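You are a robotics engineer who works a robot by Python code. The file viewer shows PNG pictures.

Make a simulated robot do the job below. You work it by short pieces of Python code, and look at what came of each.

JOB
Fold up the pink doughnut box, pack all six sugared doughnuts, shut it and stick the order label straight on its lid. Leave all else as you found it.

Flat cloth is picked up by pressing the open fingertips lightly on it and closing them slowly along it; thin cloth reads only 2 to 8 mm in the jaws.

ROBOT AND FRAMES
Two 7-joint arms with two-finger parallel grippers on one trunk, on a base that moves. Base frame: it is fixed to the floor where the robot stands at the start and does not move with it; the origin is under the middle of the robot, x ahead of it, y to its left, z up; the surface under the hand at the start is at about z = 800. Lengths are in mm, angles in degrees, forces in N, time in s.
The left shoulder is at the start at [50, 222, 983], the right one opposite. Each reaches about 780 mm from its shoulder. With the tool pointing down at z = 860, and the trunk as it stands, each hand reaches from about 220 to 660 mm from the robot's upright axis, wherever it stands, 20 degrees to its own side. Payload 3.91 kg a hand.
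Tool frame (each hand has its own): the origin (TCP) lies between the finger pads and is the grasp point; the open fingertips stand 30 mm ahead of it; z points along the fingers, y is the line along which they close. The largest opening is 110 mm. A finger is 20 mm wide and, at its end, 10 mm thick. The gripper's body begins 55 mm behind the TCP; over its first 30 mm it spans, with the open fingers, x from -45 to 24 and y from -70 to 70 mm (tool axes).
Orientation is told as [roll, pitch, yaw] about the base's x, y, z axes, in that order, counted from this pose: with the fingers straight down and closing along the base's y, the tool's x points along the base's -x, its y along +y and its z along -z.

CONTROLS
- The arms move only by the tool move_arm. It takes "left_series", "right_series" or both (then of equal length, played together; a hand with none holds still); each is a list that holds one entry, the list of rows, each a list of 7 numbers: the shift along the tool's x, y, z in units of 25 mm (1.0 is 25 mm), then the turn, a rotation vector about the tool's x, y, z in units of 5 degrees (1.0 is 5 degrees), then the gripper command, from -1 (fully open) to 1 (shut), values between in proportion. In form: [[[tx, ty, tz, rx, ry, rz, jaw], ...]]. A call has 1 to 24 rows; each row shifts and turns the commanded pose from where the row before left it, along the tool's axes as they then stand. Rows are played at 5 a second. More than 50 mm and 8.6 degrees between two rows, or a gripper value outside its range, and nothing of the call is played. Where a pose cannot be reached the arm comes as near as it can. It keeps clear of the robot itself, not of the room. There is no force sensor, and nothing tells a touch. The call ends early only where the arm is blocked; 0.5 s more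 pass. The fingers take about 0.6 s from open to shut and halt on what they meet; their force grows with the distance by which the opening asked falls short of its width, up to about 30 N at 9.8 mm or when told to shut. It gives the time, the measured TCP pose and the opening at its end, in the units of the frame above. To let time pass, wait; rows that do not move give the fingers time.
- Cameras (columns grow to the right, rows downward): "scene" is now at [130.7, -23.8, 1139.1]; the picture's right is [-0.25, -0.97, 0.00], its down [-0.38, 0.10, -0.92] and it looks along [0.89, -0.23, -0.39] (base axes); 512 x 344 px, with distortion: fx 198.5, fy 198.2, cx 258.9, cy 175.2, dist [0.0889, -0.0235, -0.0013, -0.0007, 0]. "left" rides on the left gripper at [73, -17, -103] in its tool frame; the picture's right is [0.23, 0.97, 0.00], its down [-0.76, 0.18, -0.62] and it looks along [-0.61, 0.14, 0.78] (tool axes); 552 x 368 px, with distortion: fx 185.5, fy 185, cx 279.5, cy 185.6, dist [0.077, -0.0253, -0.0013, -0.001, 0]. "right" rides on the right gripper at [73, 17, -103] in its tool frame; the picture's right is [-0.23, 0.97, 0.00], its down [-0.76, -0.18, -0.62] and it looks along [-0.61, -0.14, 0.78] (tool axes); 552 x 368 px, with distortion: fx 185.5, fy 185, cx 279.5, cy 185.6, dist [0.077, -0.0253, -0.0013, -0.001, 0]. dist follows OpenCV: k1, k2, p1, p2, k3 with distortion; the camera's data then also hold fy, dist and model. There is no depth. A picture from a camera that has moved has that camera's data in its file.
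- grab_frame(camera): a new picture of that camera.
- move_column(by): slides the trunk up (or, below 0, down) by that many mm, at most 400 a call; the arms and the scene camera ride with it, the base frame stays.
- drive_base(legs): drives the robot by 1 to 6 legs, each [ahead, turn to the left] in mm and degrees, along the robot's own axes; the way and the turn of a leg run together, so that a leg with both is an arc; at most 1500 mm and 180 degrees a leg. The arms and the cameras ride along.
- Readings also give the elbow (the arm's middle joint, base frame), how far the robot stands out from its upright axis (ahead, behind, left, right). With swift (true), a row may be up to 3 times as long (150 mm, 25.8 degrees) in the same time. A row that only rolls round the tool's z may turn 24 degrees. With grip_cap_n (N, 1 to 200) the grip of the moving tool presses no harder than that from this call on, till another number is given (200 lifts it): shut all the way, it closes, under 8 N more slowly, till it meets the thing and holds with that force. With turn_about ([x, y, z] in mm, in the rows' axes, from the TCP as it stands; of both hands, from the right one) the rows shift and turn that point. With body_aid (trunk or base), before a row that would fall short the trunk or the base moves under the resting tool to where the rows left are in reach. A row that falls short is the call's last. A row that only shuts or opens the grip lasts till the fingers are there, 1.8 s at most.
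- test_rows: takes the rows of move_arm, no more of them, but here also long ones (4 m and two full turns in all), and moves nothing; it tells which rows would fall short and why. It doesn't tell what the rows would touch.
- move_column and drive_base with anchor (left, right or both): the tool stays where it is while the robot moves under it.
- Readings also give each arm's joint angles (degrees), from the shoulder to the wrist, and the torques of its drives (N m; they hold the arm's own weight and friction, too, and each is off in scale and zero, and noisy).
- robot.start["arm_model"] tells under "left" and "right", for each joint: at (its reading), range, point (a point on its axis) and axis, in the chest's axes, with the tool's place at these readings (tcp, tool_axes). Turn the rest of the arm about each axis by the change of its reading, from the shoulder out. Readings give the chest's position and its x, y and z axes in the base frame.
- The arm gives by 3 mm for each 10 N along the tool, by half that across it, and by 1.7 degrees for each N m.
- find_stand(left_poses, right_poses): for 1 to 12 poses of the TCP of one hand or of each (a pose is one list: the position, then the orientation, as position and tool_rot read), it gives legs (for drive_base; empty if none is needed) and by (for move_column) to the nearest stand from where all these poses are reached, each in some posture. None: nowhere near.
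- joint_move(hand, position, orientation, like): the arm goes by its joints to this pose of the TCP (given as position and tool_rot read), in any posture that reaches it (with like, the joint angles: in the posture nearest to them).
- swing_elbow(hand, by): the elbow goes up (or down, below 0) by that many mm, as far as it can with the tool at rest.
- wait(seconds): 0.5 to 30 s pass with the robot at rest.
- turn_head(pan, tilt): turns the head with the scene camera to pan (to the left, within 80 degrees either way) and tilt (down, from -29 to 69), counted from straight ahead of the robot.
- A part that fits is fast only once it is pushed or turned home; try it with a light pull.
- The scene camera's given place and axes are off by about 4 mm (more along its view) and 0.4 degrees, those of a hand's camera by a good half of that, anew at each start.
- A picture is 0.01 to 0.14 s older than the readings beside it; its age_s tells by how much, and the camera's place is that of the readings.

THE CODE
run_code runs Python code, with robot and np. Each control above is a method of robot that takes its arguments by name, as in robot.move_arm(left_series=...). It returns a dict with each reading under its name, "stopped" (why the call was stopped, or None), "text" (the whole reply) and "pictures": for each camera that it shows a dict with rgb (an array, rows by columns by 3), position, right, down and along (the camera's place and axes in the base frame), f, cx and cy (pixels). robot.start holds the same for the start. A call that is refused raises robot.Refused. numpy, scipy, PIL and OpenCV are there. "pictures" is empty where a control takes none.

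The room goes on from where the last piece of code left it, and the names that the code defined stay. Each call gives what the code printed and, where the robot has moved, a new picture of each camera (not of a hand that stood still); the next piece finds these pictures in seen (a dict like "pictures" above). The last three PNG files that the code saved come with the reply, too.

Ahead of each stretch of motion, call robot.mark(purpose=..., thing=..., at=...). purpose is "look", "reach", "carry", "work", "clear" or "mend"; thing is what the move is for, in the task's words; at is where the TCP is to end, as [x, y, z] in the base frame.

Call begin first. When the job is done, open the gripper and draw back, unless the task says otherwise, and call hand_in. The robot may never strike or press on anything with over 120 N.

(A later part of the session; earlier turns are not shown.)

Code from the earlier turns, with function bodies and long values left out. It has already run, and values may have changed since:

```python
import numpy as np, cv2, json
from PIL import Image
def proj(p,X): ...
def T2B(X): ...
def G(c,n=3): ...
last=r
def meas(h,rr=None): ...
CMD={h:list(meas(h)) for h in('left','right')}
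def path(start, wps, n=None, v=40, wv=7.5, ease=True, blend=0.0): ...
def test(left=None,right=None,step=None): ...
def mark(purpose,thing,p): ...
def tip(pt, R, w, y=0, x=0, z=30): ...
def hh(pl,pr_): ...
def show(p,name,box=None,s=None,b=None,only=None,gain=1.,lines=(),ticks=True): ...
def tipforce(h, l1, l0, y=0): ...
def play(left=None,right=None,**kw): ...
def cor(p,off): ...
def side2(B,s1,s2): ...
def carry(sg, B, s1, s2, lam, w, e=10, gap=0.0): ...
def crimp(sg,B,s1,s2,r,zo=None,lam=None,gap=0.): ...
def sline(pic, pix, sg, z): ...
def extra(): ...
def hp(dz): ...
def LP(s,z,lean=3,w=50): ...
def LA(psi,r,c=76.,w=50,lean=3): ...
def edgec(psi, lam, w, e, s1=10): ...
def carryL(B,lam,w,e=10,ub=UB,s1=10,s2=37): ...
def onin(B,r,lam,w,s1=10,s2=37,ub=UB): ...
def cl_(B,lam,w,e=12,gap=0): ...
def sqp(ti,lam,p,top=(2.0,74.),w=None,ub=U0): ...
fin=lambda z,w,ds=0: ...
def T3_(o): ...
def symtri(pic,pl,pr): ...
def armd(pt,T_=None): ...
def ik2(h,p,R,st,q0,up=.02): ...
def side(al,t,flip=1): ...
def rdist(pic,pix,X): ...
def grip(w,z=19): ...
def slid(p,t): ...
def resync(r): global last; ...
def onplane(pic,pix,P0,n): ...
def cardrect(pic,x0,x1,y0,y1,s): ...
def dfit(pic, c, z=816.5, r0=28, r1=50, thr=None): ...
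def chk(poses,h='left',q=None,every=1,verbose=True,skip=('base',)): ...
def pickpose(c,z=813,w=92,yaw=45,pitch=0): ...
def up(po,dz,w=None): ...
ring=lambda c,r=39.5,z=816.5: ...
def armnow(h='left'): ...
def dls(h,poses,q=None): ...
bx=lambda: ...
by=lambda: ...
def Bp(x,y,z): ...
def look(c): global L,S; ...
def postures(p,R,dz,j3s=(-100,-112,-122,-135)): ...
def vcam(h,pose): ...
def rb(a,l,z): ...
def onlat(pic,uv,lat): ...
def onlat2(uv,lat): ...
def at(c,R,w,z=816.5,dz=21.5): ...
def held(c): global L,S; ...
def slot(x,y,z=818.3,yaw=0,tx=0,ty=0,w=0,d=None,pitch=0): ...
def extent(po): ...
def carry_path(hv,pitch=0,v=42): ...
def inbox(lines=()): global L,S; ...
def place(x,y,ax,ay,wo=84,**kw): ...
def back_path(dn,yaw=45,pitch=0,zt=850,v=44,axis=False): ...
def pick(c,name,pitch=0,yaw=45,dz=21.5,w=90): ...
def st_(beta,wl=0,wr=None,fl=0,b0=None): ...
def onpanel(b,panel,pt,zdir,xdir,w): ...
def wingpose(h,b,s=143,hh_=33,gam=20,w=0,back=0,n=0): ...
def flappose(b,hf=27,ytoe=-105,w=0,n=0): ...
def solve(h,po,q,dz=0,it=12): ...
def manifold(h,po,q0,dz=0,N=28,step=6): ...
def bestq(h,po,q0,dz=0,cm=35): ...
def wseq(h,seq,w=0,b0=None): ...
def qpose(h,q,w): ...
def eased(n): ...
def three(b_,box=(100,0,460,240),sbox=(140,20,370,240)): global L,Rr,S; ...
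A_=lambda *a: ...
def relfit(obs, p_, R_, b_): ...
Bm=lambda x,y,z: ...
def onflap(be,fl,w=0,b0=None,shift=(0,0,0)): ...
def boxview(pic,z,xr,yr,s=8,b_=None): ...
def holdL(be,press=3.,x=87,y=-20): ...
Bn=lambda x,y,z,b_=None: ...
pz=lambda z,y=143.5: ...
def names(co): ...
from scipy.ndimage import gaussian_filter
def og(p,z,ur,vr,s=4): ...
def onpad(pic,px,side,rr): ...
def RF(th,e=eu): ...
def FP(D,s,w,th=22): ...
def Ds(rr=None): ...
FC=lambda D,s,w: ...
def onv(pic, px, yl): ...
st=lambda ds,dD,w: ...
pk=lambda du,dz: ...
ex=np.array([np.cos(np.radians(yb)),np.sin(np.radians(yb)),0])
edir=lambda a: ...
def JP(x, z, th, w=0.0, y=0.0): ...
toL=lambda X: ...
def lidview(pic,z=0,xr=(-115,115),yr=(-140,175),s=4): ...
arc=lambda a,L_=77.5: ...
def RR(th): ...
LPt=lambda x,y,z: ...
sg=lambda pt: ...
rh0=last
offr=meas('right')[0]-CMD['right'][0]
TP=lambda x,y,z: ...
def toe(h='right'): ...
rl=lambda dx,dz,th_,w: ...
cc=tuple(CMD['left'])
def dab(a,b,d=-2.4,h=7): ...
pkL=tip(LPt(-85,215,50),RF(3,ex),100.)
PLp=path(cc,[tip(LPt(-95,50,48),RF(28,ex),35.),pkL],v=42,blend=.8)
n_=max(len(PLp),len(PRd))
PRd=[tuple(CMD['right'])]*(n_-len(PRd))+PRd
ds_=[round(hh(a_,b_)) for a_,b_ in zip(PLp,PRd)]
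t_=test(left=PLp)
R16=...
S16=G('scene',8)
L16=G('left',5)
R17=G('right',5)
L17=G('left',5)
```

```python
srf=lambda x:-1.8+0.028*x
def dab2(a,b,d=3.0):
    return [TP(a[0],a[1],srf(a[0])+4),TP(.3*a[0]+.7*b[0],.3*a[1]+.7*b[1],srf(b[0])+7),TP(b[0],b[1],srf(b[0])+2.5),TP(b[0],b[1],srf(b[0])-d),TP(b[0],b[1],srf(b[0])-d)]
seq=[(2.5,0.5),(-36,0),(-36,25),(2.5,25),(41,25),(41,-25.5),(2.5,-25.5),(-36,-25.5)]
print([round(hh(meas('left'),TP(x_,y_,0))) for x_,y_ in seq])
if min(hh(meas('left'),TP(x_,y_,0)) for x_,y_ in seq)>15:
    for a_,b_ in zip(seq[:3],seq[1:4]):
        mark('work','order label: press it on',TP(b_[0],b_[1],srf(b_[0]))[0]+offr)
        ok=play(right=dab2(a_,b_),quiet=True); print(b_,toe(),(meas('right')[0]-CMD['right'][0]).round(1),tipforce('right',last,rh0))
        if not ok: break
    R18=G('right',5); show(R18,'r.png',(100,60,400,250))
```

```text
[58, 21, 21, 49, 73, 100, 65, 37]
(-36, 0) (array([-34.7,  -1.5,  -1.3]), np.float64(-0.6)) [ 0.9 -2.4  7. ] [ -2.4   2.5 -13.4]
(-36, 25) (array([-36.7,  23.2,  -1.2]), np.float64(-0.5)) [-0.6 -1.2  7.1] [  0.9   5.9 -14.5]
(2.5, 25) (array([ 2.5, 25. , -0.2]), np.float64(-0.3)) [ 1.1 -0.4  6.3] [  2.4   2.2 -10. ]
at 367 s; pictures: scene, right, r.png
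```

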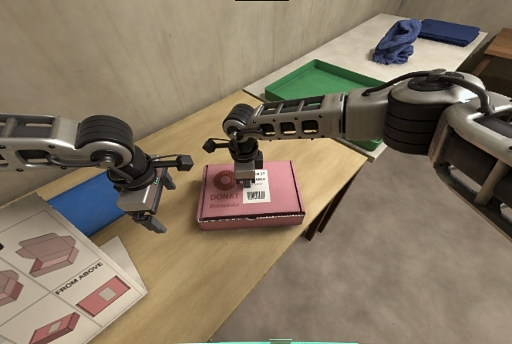

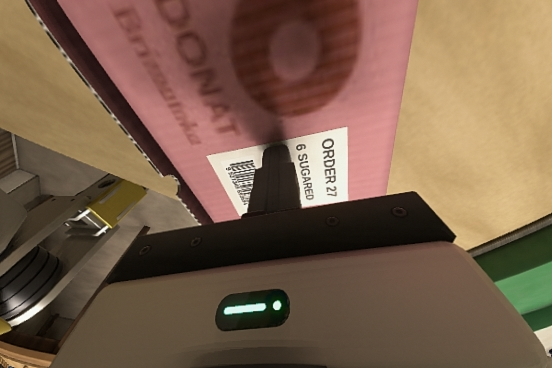

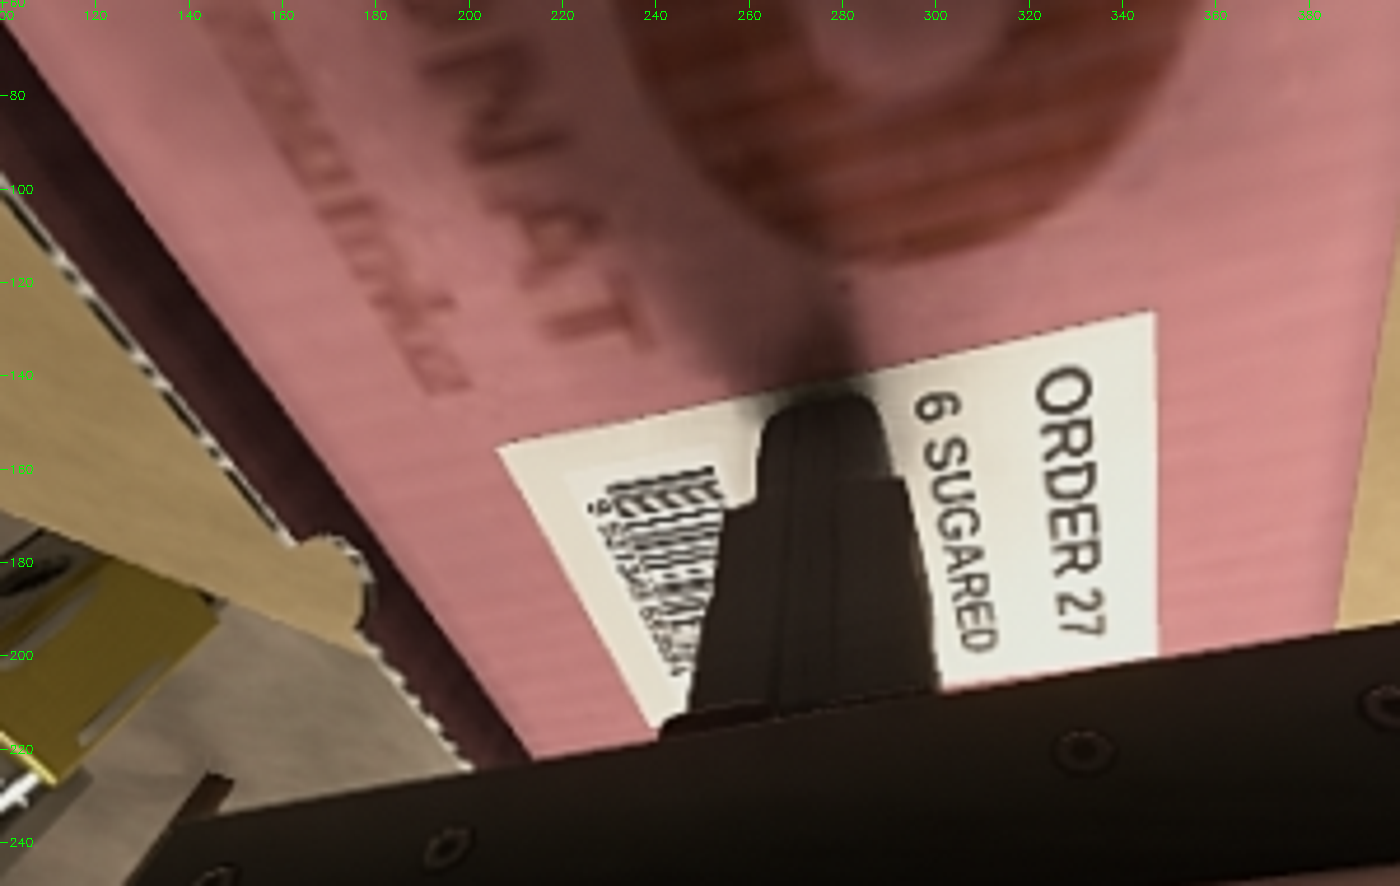

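```python
srf=lambda x:-0.9+0.012*x
for a_,b_ in zip(seq[3:7],seq[4:8]):
    mark('work','order label: press it on',TP(b_[0],b_[1],srf(b_[0]))[0]+offr)
    ok=play(right=dab2(a_,b_,3.2),quiet=True); print(b_,toe(),(meas('right')[0]-CMD['right'][0]).round(1),tipforce('right',last,rh0))
    if not ok: break
R19=G('right',5); show(R19,'r.png',(180,20,450,220))
```

```text
(41, 25) (array([41.3, 25.4,  0. ]), np.float64(-0.8)) [ 1.6 -0.3  4.6] [  1.8   2.7 -11.5]
(41, -25.5) (array([ 40.8, -25.1,  -0.8]), np.float64(-1.6)) [ 1.1 -0.   3.8] [-0.4 -0.7 -6.8]
(2.5, -25.5) (array([  3.2, -26.1,  -0.2]), np.float64(-0.3)) [ 1.1 -1.3  5.6] [ 0.1  1.6 -8.1]
(-36, -25.5) (array([-35.7, -26.4,  -1.5]), np.float64(-0.8)) [ 0.7 -1.3  5.5] [-0.2  2.  -8.1]
at 371 s; pictures: scene, right, r.png
```

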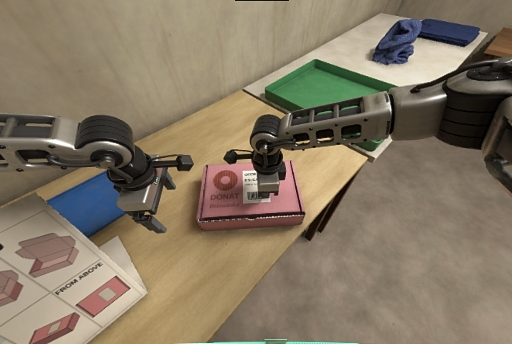

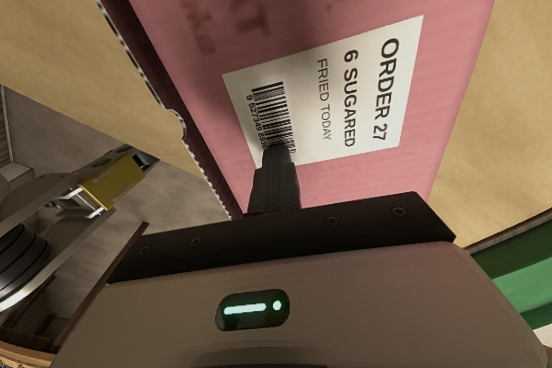

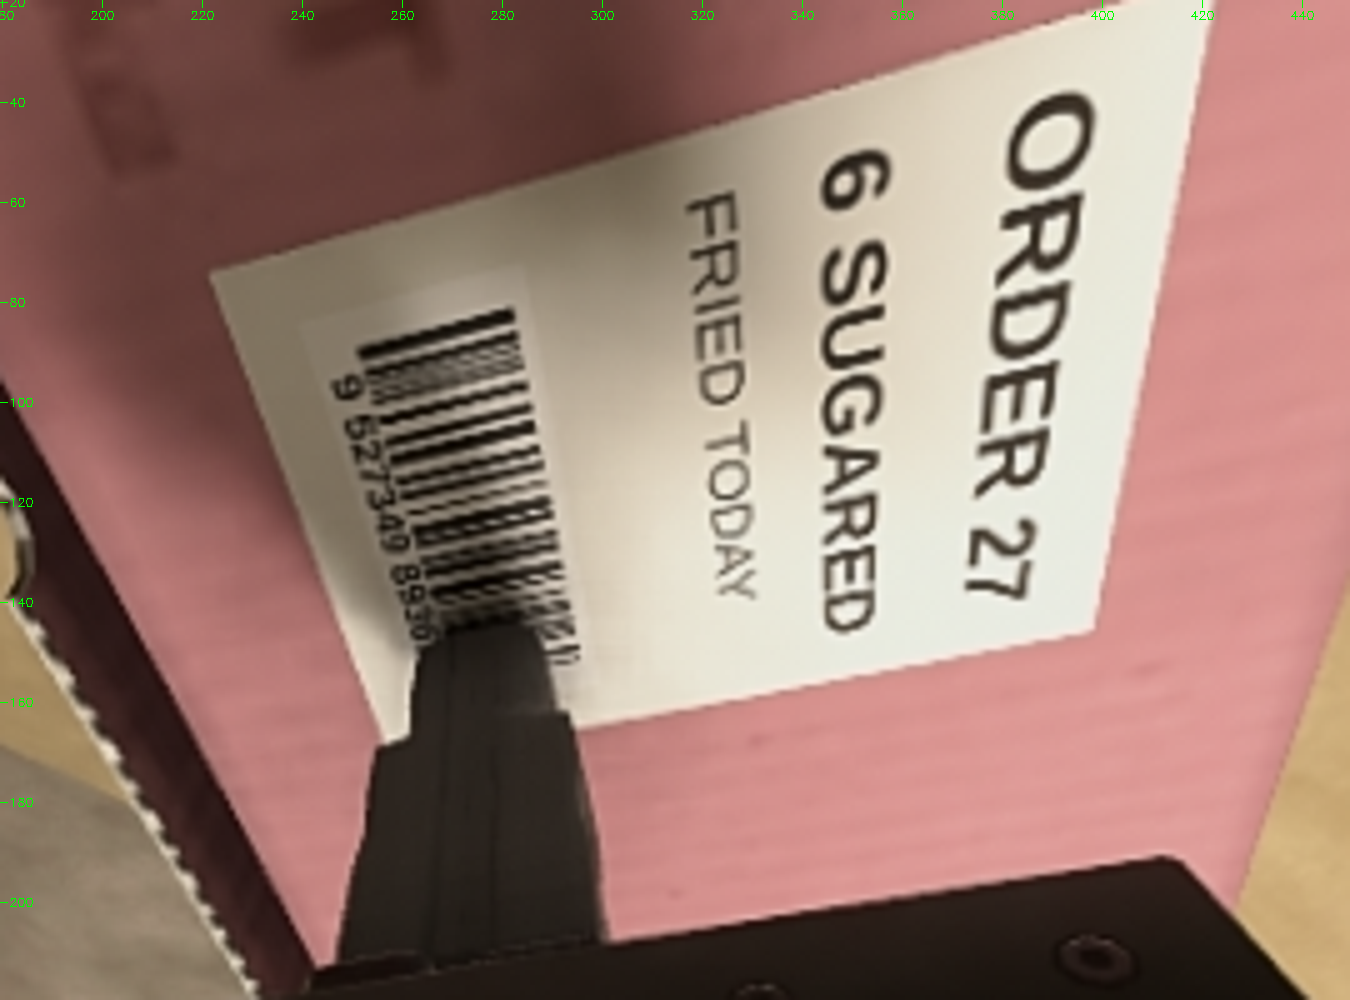

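```python
cr=tuple(CMD['right']); cc=tuple(CMD['left'])
e1_=TP(-36,-28,22); e2_=cor(tip(LPt(-50,-235,125),RR(32),100.),offr)
PRe=[TP(-36,-25.5,5),e1_]+path(e1_,[e2_],v=42,wv=6)
pkL2=tip(LPt(-45,262,125),RF(3,ex),100.)
PLe=[cc]*2+path(cc,[pkL2],n=len(PRe)-2)
chk(PLe,verbose=False); print([round(hh(a_,b_)) for a_,b_ in zip(PLe,PRe)])
t1_=test(left=PLe); t2_=test(right=PRe)
if 'every row' in t1_['text'] and 'every row' in t2_['text']:
    mark('clear','shut and labelled box',e2_[0]+offr); play(left=PLe,right=PRe)
    Se=G('scene',8); Re=G('right',5); show(Se,'s.png',(185,145,320,240)); show(Re,'r.png'); Image.fromarray(lidview(Se,z=-0.7)).save('o.png')
```

```text
min [ 83  73 219  70  19 306] maxreach 331
[35, 37, 56, 96, 146, 198, 251, 304, 347, 369]
every row is in reach
every row is in reach
left p [  89.6  245.5 1028.2] rpy [-3.1  0.2 48.2] w 99.9 | meas-cmd [ 0.3 -0.9 -0.5] [-0.2  0.1 -0.2] q [ 102   66 -110  119  -92   78  -34] elb [  98.  536. 1267.]
right p [-253.5 -136.1 1024.4] rpy [   0.3   31.9 -131.6] w 100.2 | meas-cmd [ 1.4 -1.7  2.2] [-0.2 -0.1 -0.2] q [ 83  68 -92 104 -66  67 -66] elb [-601. -148. 1226.]
t 373.8 chest [-378.  328. 1242.] stopped None
at 374 s; pictures: scene, right, left, s.png, r.png, o.png
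```

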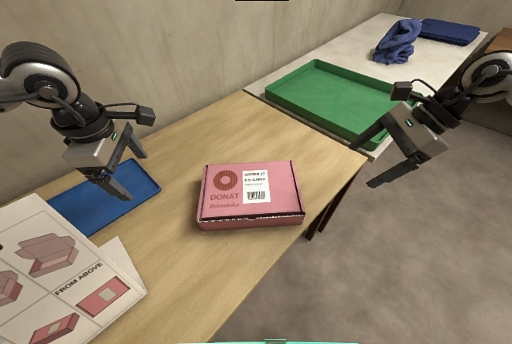

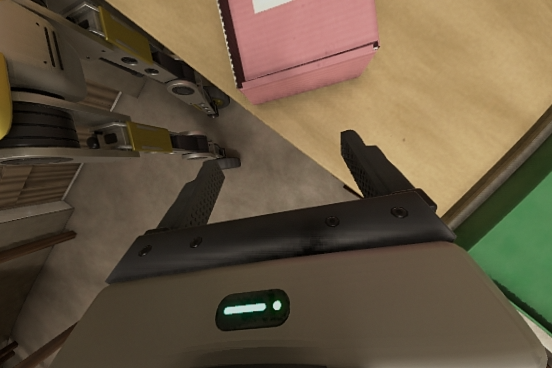

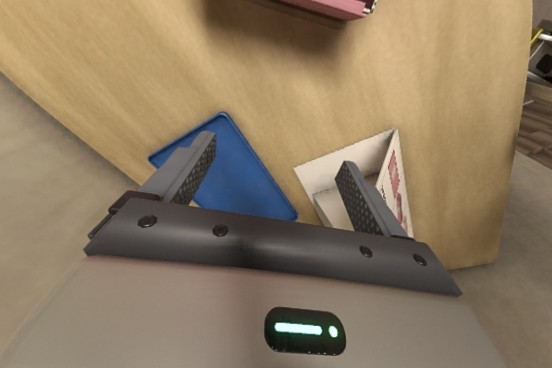

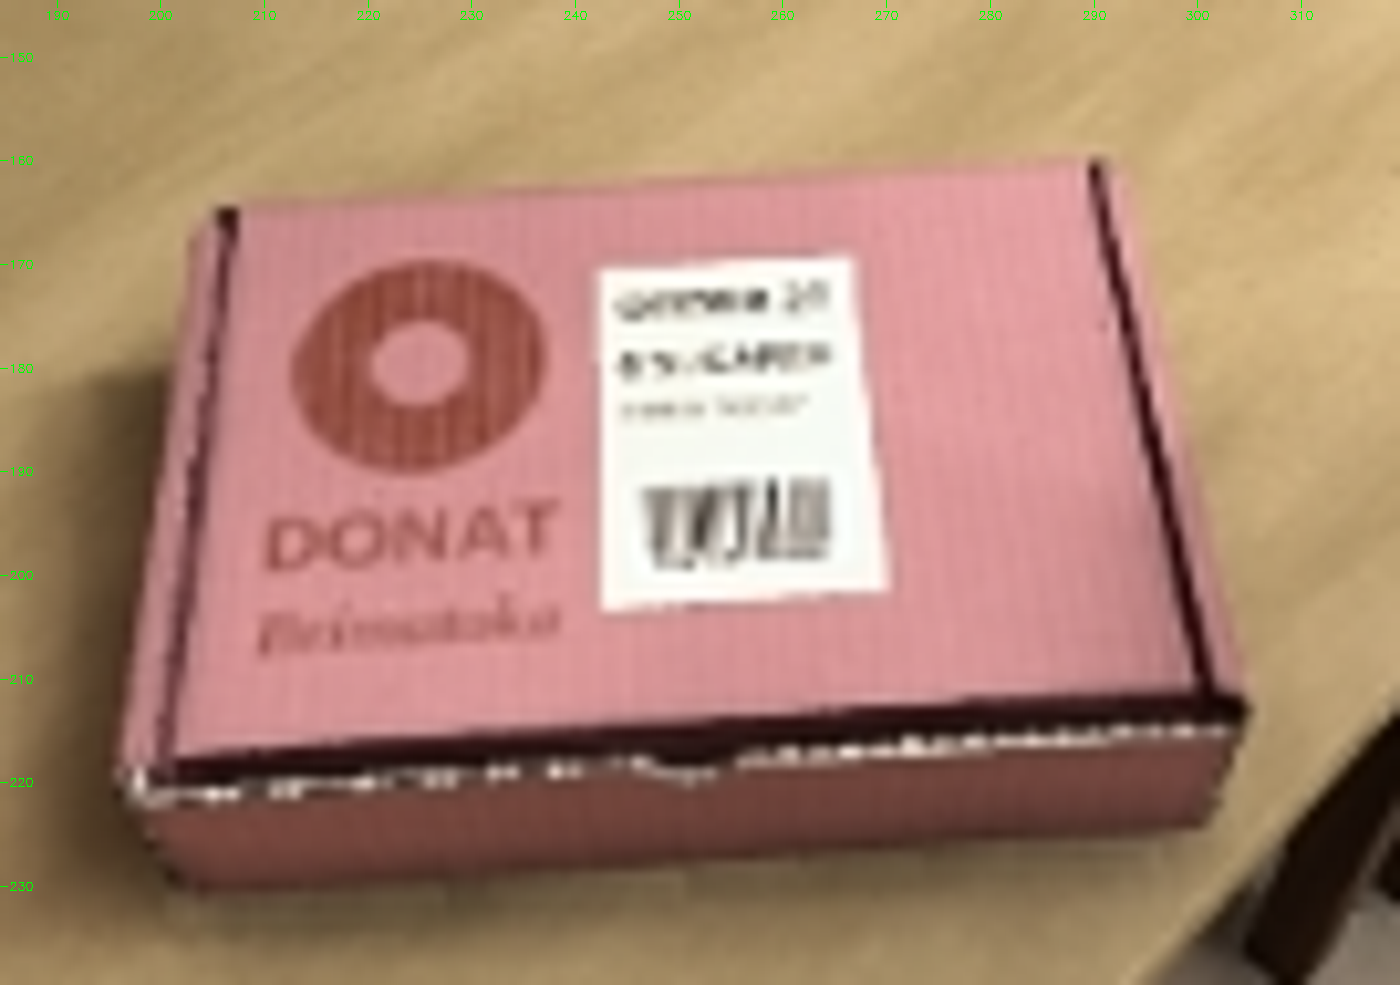

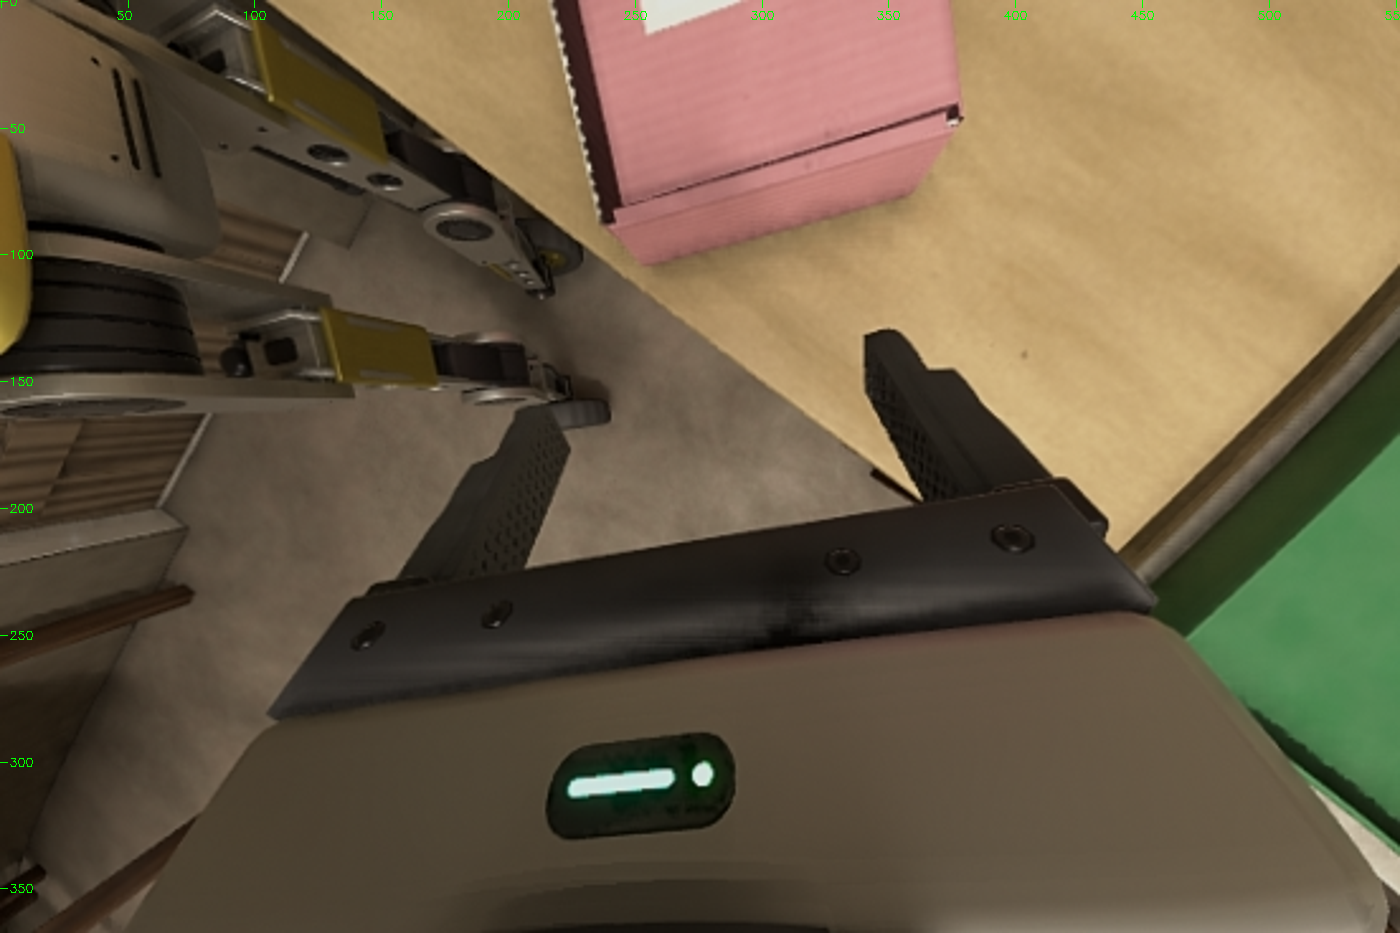

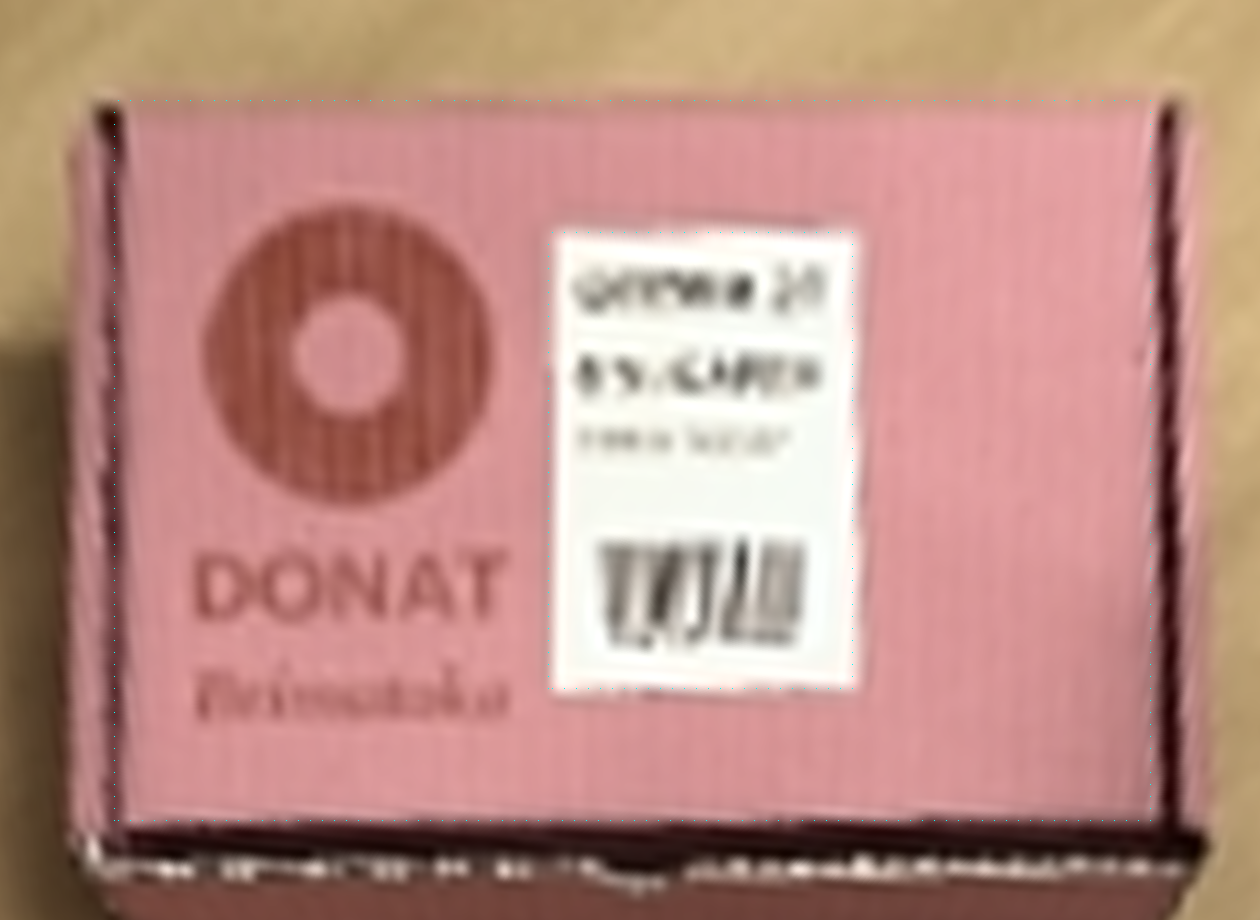

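```python
r_w=robot.wait(seconds=4)
Se2=G('scene',8); Re2=G('right',5)
print('change in box region',np.abs(Se2['rgb'][150:235,190:310].astype(float)-Se['rgb'][150:235,190:310]).mean().round(2))
def edge_angle(pic,x0,ys,sgn):
    s=8; xs=np.arange(x0-7,x0+7,1/s); out=[]
    for y_ in ys:
        P_=np.array([LPt(x_,y_,-0.8) for x_ in xs]); uv=proj(pic,T2B(P_)).astype(np.float32)
        v_=cv2.remap(pic['rgb'].astype(np.float32),uv[None,:,0],uv[None,:,1],cv2.INTER_CUBIC)[0].sum(1)
        out.append(xs[np.argmax(sgn*np.gradient(gaussian_filter(v_,4)))])
    return np.degrees(np.arctan(np.polyfit(ys,out,1)[0])).round(2),np.mean(out).round(1)
print('label far',edge_angle(R16,59,np.arange(-32,33,2.),-1),'lid front',edge_angle(R16,-89,np.arange(20,80,2.),1))
print('scene: label near',edge_angle(Se2,-57,np.arange(-32,33,2.),1),'lid front',edge_angle(Se2,-90,np.arange(-100,130,4.),1))
show(Se2,'s.png')
```

```text
change in box region 0.73
label far (np.float64(-0.17), np.float64(57.0)) lid front (np.float64(-0.23), np.float64(-87.8))
scene: label near (np.float64(-0.74), np.float64(-57.0)) lid front (np.float64(-0.19), np.float64(-90.4))
at 378 s; pictures: scene, s.png
```

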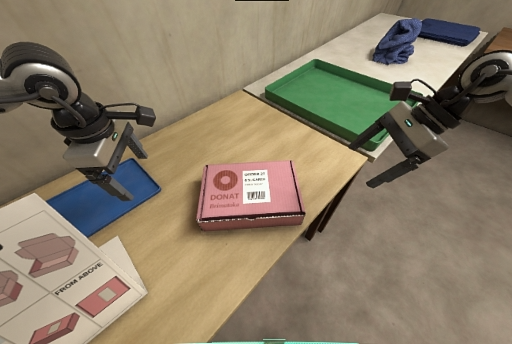

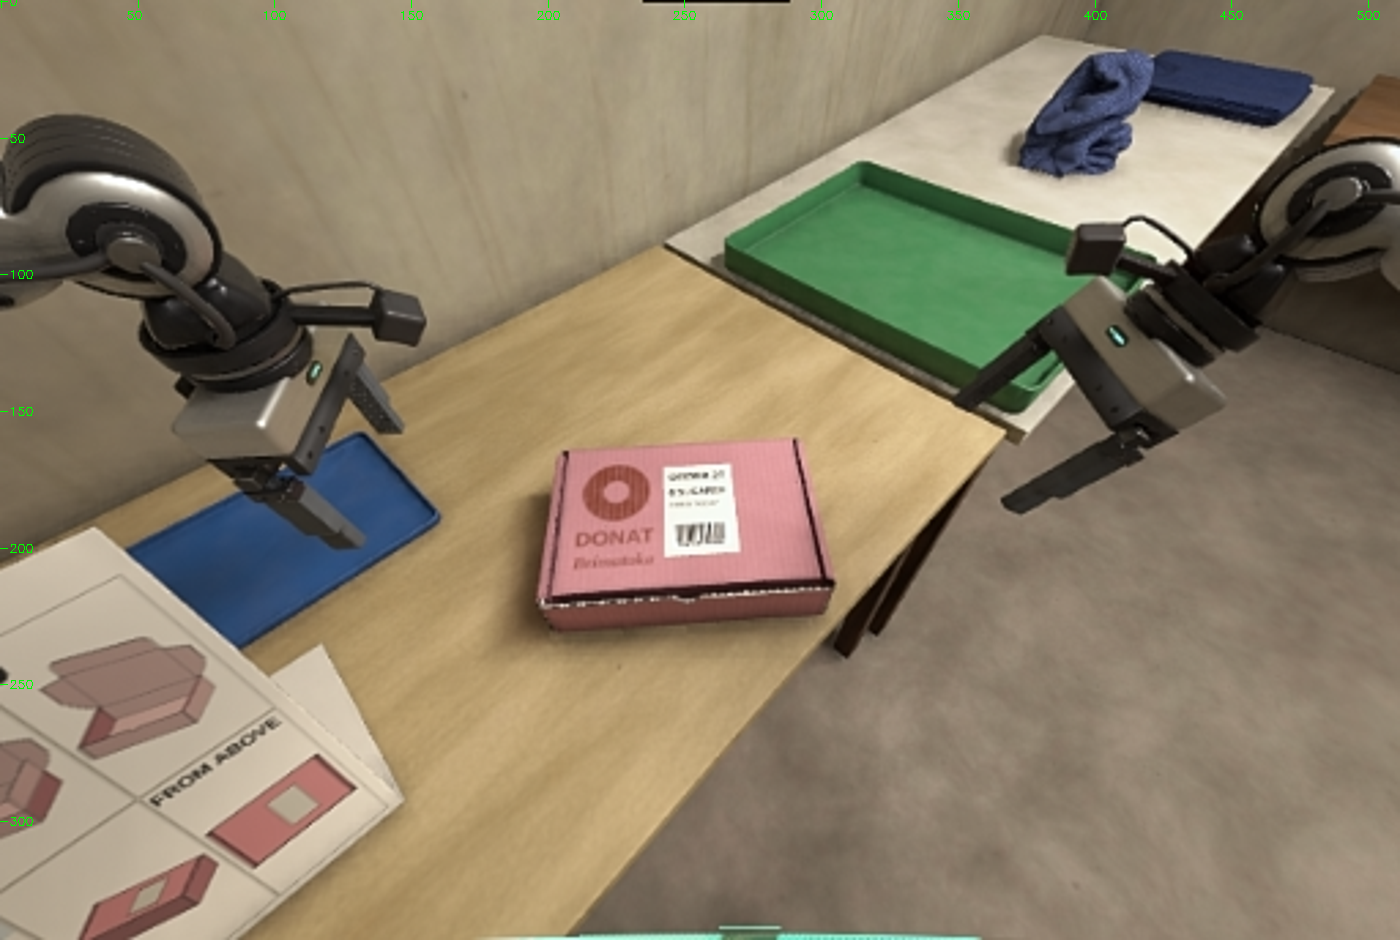

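Request:
hand_in()

```text
Handed in.
```

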